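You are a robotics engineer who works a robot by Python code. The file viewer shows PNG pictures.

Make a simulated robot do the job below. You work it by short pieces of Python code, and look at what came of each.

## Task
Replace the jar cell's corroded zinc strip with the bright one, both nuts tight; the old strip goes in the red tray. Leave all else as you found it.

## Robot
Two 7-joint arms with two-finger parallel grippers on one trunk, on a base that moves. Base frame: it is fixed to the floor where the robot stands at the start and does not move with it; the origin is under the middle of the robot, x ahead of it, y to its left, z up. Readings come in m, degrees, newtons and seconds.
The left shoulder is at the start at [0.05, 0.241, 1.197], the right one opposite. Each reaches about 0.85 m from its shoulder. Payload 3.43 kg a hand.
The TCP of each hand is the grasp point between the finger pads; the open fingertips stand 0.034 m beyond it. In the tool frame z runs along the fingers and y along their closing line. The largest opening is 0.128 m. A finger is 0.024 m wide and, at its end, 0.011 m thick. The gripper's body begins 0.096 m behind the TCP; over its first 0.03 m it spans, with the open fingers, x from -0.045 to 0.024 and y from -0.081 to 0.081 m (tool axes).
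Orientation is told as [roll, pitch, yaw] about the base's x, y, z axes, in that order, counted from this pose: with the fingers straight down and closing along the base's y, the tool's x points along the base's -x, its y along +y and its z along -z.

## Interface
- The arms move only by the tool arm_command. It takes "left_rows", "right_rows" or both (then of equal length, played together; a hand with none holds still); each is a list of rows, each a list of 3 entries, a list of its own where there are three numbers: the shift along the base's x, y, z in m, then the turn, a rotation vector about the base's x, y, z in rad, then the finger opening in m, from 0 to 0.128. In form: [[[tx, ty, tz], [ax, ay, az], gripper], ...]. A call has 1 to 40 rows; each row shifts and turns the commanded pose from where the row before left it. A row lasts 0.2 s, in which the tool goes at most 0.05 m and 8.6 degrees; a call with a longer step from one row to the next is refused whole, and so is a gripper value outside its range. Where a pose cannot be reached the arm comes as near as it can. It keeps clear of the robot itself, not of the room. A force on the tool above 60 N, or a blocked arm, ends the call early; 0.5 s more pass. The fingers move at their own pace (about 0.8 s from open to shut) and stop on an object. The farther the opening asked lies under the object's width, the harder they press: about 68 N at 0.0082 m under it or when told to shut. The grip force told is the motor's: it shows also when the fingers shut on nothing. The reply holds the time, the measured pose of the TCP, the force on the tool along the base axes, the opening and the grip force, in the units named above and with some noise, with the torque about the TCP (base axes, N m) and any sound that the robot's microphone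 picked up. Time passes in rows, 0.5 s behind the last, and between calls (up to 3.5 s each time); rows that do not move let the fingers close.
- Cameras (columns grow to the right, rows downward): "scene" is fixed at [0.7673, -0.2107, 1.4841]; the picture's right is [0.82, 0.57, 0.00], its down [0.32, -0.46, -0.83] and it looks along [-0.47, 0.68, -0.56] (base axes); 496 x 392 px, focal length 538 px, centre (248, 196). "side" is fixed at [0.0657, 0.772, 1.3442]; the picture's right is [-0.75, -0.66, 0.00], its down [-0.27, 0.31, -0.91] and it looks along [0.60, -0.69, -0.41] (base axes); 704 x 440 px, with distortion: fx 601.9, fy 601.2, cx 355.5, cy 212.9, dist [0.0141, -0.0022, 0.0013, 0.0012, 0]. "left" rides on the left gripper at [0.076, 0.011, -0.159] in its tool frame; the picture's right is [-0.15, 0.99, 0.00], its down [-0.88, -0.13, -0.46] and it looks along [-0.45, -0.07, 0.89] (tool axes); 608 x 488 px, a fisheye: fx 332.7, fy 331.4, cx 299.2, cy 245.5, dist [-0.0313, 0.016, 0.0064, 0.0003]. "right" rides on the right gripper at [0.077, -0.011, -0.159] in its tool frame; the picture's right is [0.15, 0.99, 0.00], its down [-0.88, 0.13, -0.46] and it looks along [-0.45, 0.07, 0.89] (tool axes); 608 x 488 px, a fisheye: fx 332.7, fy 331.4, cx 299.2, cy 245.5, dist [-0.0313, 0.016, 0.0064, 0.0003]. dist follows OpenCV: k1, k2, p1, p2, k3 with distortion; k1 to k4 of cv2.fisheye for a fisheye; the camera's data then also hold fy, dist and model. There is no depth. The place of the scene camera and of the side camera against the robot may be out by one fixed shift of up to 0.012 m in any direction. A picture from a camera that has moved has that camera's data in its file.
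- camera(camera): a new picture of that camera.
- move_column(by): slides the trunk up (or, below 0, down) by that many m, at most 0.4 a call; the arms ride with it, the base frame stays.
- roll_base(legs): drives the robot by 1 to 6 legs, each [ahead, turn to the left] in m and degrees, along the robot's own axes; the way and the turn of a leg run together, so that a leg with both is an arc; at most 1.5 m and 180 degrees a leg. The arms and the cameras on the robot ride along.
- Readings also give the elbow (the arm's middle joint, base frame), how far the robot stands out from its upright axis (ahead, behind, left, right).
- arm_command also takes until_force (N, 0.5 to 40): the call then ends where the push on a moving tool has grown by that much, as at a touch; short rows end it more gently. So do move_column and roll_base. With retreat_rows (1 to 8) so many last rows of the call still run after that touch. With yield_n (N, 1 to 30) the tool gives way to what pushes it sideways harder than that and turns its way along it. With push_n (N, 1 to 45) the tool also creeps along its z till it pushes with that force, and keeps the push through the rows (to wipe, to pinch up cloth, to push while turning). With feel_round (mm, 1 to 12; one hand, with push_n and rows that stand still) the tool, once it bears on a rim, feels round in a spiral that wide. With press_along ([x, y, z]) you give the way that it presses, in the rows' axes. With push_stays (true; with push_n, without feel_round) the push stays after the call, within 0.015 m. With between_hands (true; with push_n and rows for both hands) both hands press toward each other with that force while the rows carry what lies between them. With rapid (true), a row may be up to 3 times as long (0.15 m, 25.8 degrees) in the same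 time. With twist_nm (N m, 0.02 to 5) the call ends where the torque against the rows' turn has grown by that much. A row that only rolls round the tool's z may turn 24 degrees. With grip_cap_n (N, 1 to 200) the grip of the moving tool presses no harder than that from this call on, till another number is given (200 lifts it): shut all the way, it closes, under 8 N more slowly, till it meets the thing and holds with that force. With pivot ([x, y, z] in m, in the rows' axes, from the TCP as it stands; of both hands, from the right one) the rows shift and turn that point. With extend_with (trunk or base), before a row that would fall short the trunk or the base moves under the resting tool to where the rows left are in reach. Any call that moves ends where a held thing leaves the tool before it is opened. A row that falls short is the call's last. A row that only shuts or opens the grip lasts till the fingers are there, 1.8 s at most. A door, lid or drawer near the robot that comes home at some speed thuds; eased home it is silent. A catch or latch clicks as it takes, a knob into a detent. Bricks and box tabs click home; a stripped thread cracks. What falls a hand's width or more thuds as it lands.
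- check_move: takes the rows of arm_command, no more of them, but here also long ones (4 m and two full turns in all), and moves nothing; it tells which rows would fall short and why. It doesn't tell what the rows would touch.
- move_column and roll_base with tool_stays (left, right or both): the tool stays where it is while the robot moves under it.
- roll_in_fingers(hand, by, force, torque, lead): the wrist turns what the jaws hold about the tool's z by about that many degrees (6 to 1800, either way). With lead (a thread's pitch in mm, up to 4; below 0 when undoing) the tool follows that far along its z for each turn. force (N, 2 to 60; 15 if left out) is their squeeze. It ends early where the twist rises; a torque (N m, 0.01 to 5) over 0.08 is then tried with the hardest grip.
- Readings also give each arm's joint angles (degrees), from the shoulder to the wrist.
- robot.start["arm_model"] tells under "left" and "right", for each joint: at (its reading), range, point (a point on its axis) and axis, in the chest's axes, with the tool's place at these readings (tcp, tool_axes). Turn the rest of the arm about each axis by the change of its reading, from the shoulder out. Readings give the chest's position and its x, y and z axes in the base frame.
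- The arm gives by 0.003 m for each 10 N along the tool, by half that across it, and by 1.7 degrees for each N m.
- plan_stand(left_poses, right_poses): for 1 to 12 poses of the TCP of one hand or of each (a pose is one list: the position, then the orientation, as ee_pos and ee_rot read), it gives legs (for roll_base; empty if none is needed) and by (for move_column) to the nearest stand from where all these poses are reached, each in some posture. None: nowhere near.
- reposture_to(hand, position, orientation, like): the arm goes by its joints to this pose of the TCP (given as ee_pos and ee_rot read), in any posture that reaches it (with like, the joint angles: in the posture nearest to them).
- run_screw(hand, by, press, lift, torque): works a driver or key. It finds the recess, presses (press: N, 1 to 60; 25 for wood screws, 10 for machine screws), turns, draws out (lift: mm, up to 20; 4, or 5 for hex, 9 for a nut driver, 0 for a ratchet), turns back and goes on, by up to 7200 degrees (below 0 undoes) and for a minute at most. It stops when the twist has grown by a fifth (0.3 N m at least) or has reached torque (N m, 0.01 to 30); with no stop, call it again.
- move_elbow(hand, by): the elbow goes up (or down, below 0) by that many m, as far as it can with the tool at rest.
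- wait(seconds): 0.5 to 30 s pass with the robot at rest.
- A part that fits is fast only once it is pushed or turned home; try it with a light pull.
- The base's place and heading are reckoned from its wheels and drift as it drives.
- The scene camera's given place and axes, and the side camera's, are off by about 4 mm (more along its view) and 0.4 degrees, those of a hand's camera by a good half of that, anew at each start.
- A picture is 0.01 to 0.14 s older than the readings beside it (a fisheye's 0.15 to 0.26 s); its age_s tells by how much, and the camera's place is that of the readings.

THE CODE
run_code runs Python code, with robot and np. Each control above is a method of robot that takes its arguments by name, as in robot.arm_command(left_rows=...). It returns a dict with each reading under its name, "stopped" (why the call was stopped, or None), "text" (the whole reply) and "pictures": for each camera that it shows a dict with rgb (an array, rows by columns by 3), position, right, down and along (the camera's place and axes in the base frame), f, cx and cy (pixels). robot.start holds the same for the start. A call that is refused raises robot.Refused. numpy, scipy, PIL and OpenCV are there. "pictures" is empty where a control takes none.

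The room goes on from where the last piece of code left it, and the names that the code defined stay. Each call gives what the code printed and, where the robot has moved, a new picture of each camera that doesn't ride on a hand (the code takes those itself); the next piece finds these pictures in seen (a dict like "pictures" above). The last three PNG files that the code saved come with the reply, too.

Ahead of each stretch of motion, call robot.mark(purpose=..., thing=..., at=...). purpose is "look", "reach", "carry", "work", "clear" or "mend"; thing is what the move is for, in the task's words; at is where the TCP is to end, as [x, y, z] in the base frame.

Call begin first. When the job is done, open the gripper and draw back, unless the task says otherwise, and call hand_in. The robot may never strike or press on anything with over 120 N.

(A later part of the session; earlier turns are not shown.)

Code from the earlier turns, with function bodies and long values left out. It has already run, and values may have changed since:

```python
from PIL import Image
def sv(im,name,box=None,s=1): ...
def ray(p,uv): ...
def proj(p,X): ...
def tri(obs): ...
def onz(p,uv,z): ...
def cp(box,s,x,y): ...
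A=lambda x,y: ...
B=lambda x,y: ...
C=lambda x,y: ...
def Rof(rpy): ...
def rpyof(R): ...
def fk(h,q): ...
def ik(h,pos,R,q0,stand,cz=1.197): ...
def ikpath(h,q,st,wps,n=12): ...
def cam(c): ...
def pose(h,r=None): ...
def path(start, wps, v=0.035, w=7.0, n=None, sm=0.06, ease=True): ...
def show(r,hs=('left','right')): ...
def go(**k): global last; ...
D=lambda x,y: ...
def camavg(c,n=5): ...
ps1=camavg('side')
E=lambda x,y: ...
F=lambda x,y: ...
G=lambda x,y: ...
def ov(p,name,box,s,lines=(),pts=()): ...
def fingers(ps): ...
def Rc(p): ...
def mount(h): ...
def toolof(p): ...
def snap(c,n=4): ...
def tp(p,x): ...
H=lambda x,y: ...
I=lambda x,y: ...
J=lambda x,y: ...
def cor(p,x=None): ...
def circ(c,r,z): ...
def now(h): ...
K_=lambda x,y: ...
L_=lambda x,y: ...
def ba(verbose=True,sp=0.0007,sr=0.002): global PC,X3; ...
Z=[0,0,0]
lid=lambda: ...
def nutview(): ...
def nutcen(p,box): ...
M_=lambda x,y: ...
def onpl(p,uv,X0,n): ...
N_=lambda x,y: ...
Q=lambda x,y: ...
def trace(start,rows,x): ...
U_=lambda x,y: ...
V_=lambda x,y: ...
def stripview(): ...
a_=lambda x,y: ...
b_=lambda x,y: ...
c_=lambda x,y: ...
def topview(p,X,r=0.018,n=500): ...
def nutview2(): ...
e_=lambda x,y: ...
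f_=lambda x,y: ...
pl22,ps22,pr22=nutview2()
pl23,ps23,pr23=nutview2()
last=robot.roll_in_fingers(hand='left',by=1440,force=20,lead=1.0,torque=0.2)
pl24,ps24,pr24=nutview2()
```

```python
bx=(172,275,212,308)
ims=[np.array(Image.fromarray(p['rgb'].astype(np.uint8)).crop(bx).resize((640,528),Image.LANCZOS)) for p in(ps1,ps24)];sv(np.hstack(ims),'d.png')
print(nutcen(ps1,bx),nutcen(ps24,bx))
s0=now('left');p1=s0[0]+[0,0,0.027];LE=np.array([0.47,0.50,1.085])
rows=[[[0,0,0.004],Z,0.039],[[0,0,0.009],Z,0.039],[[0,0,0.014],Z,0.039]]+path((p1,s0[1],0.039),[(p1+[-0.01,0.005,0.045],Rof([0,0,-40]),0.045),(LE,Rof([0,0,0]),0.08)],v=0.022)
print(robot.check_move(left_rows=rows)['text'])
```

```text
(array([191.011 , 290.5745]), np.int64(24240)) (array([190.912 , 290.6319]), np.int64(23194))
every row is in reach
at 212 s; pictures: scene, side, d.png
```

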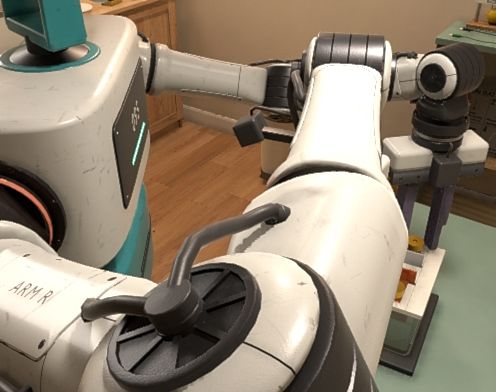

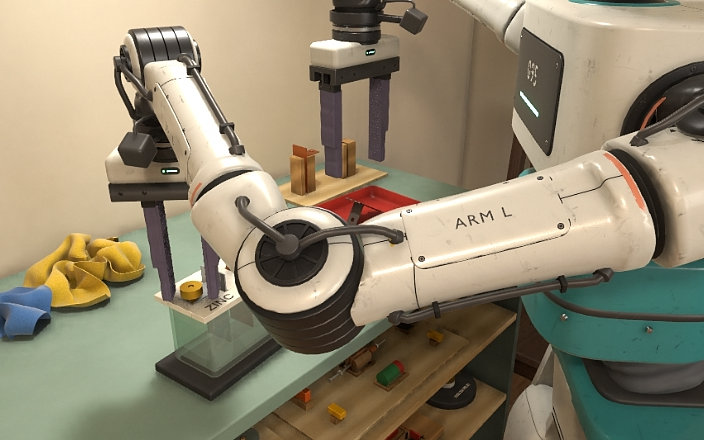

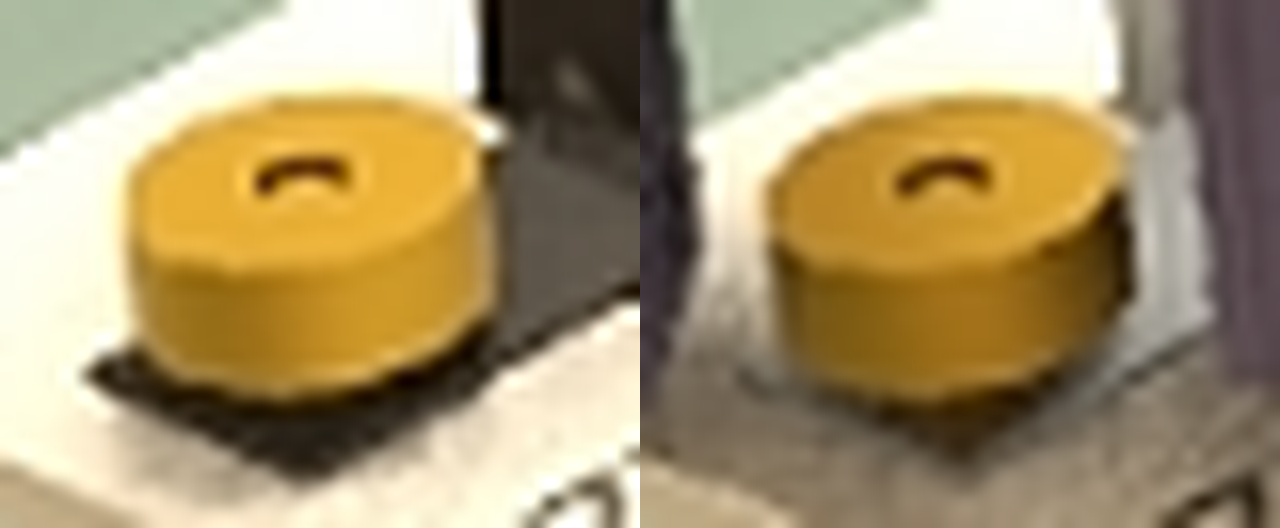

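```python
robot.mark(purpose='clear',thing='nut on the zinc strip',at=LE.tolist())
go(left_rows=rows)
pr25=snap('right');pl25=snap('left');sv(pr25['rgb'],'a.png',s=2);sv(pl25['rgb'],'b.png',s=2)
```

```text
t 215.3 stopped None
left [0.4715, 0.4962, 1.0851] [0.1, -0.3, 0.1] F [0.5, -1.0, 0.2] T [-0.04, 0.01, 0.01] w 0.0783 gf 0.1 q [100.6, 42.4, -81.2, 101.9, 101.0, -103.5, 24.3]
  > left joints allow a turn about the tool's z of: [190.0, -150.0]
at 215 s; pictures: scene, side, a.png, b.png
```

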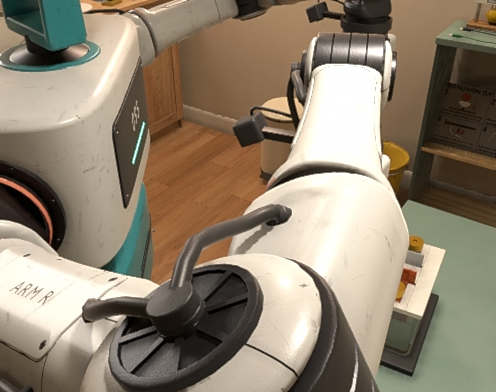

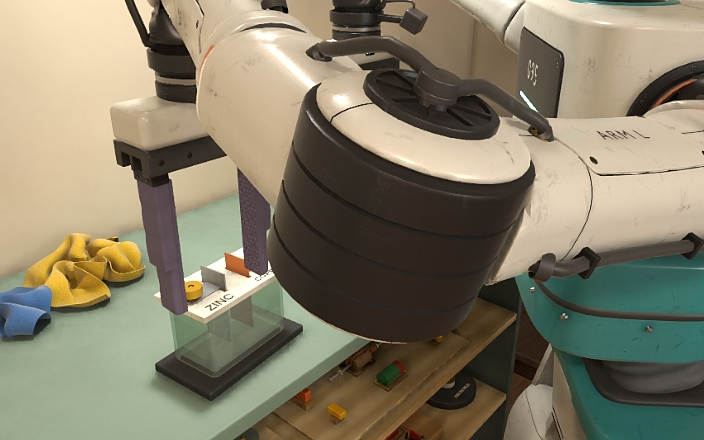

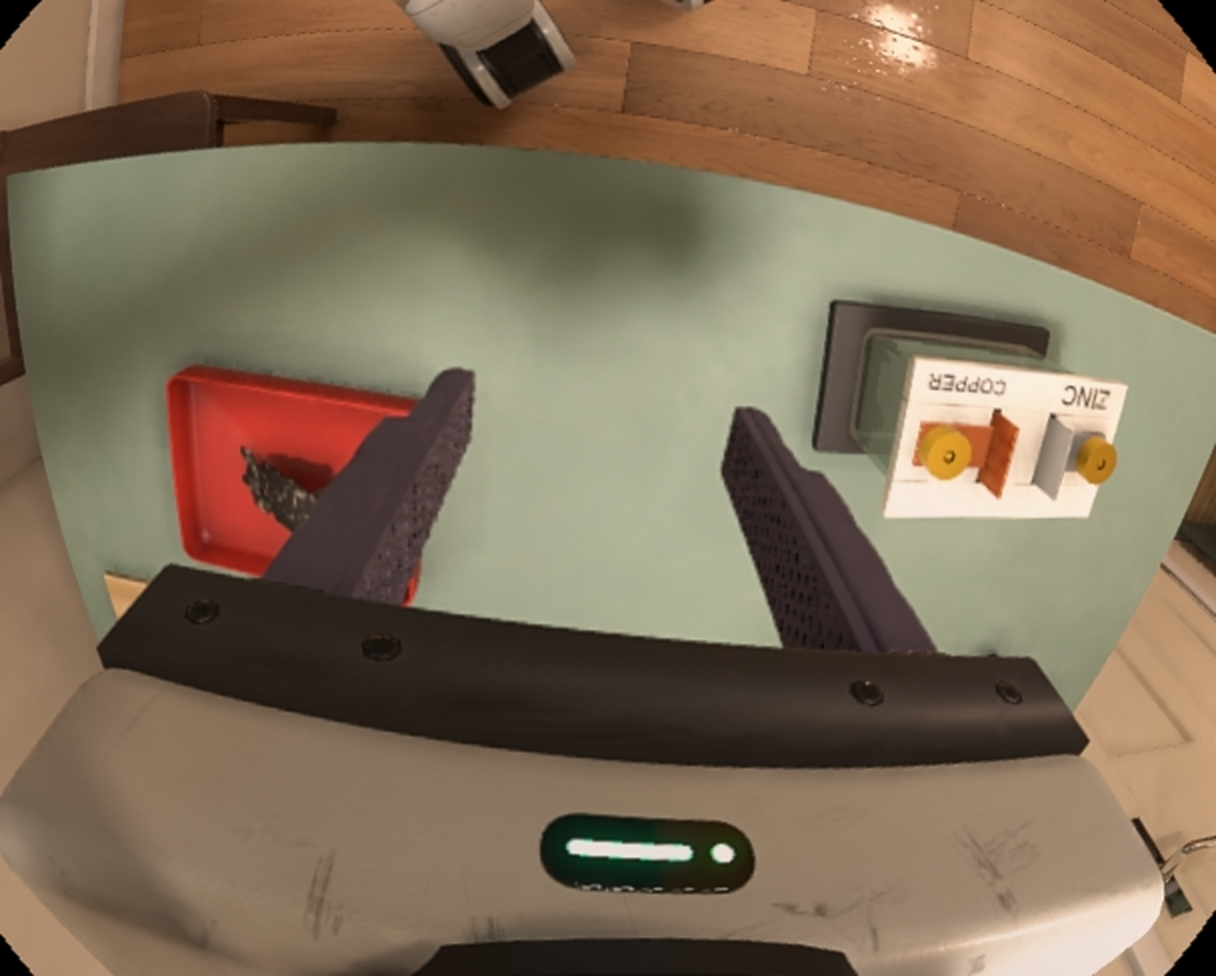

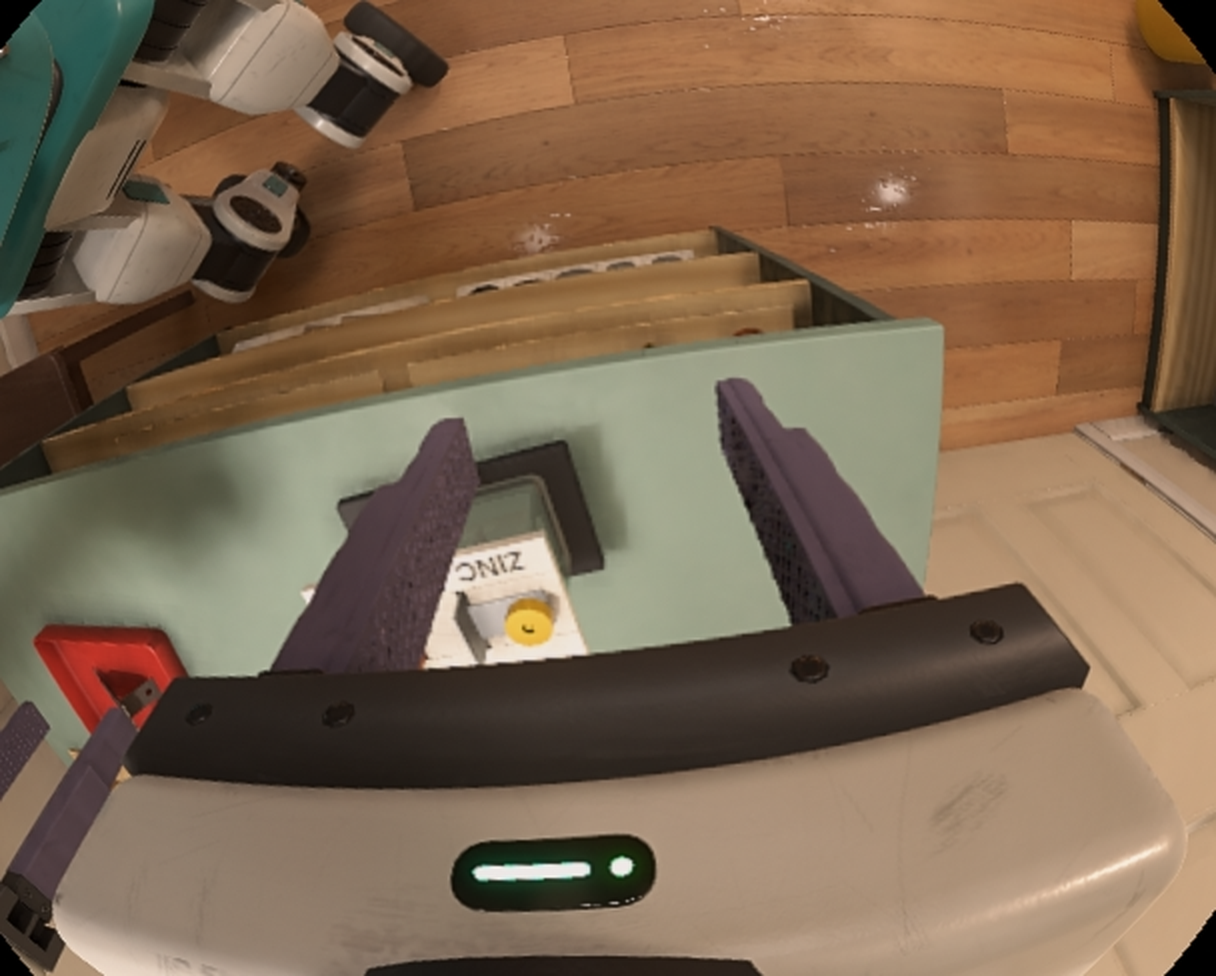

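Request:
hand_in()

```text
Handed in.
```

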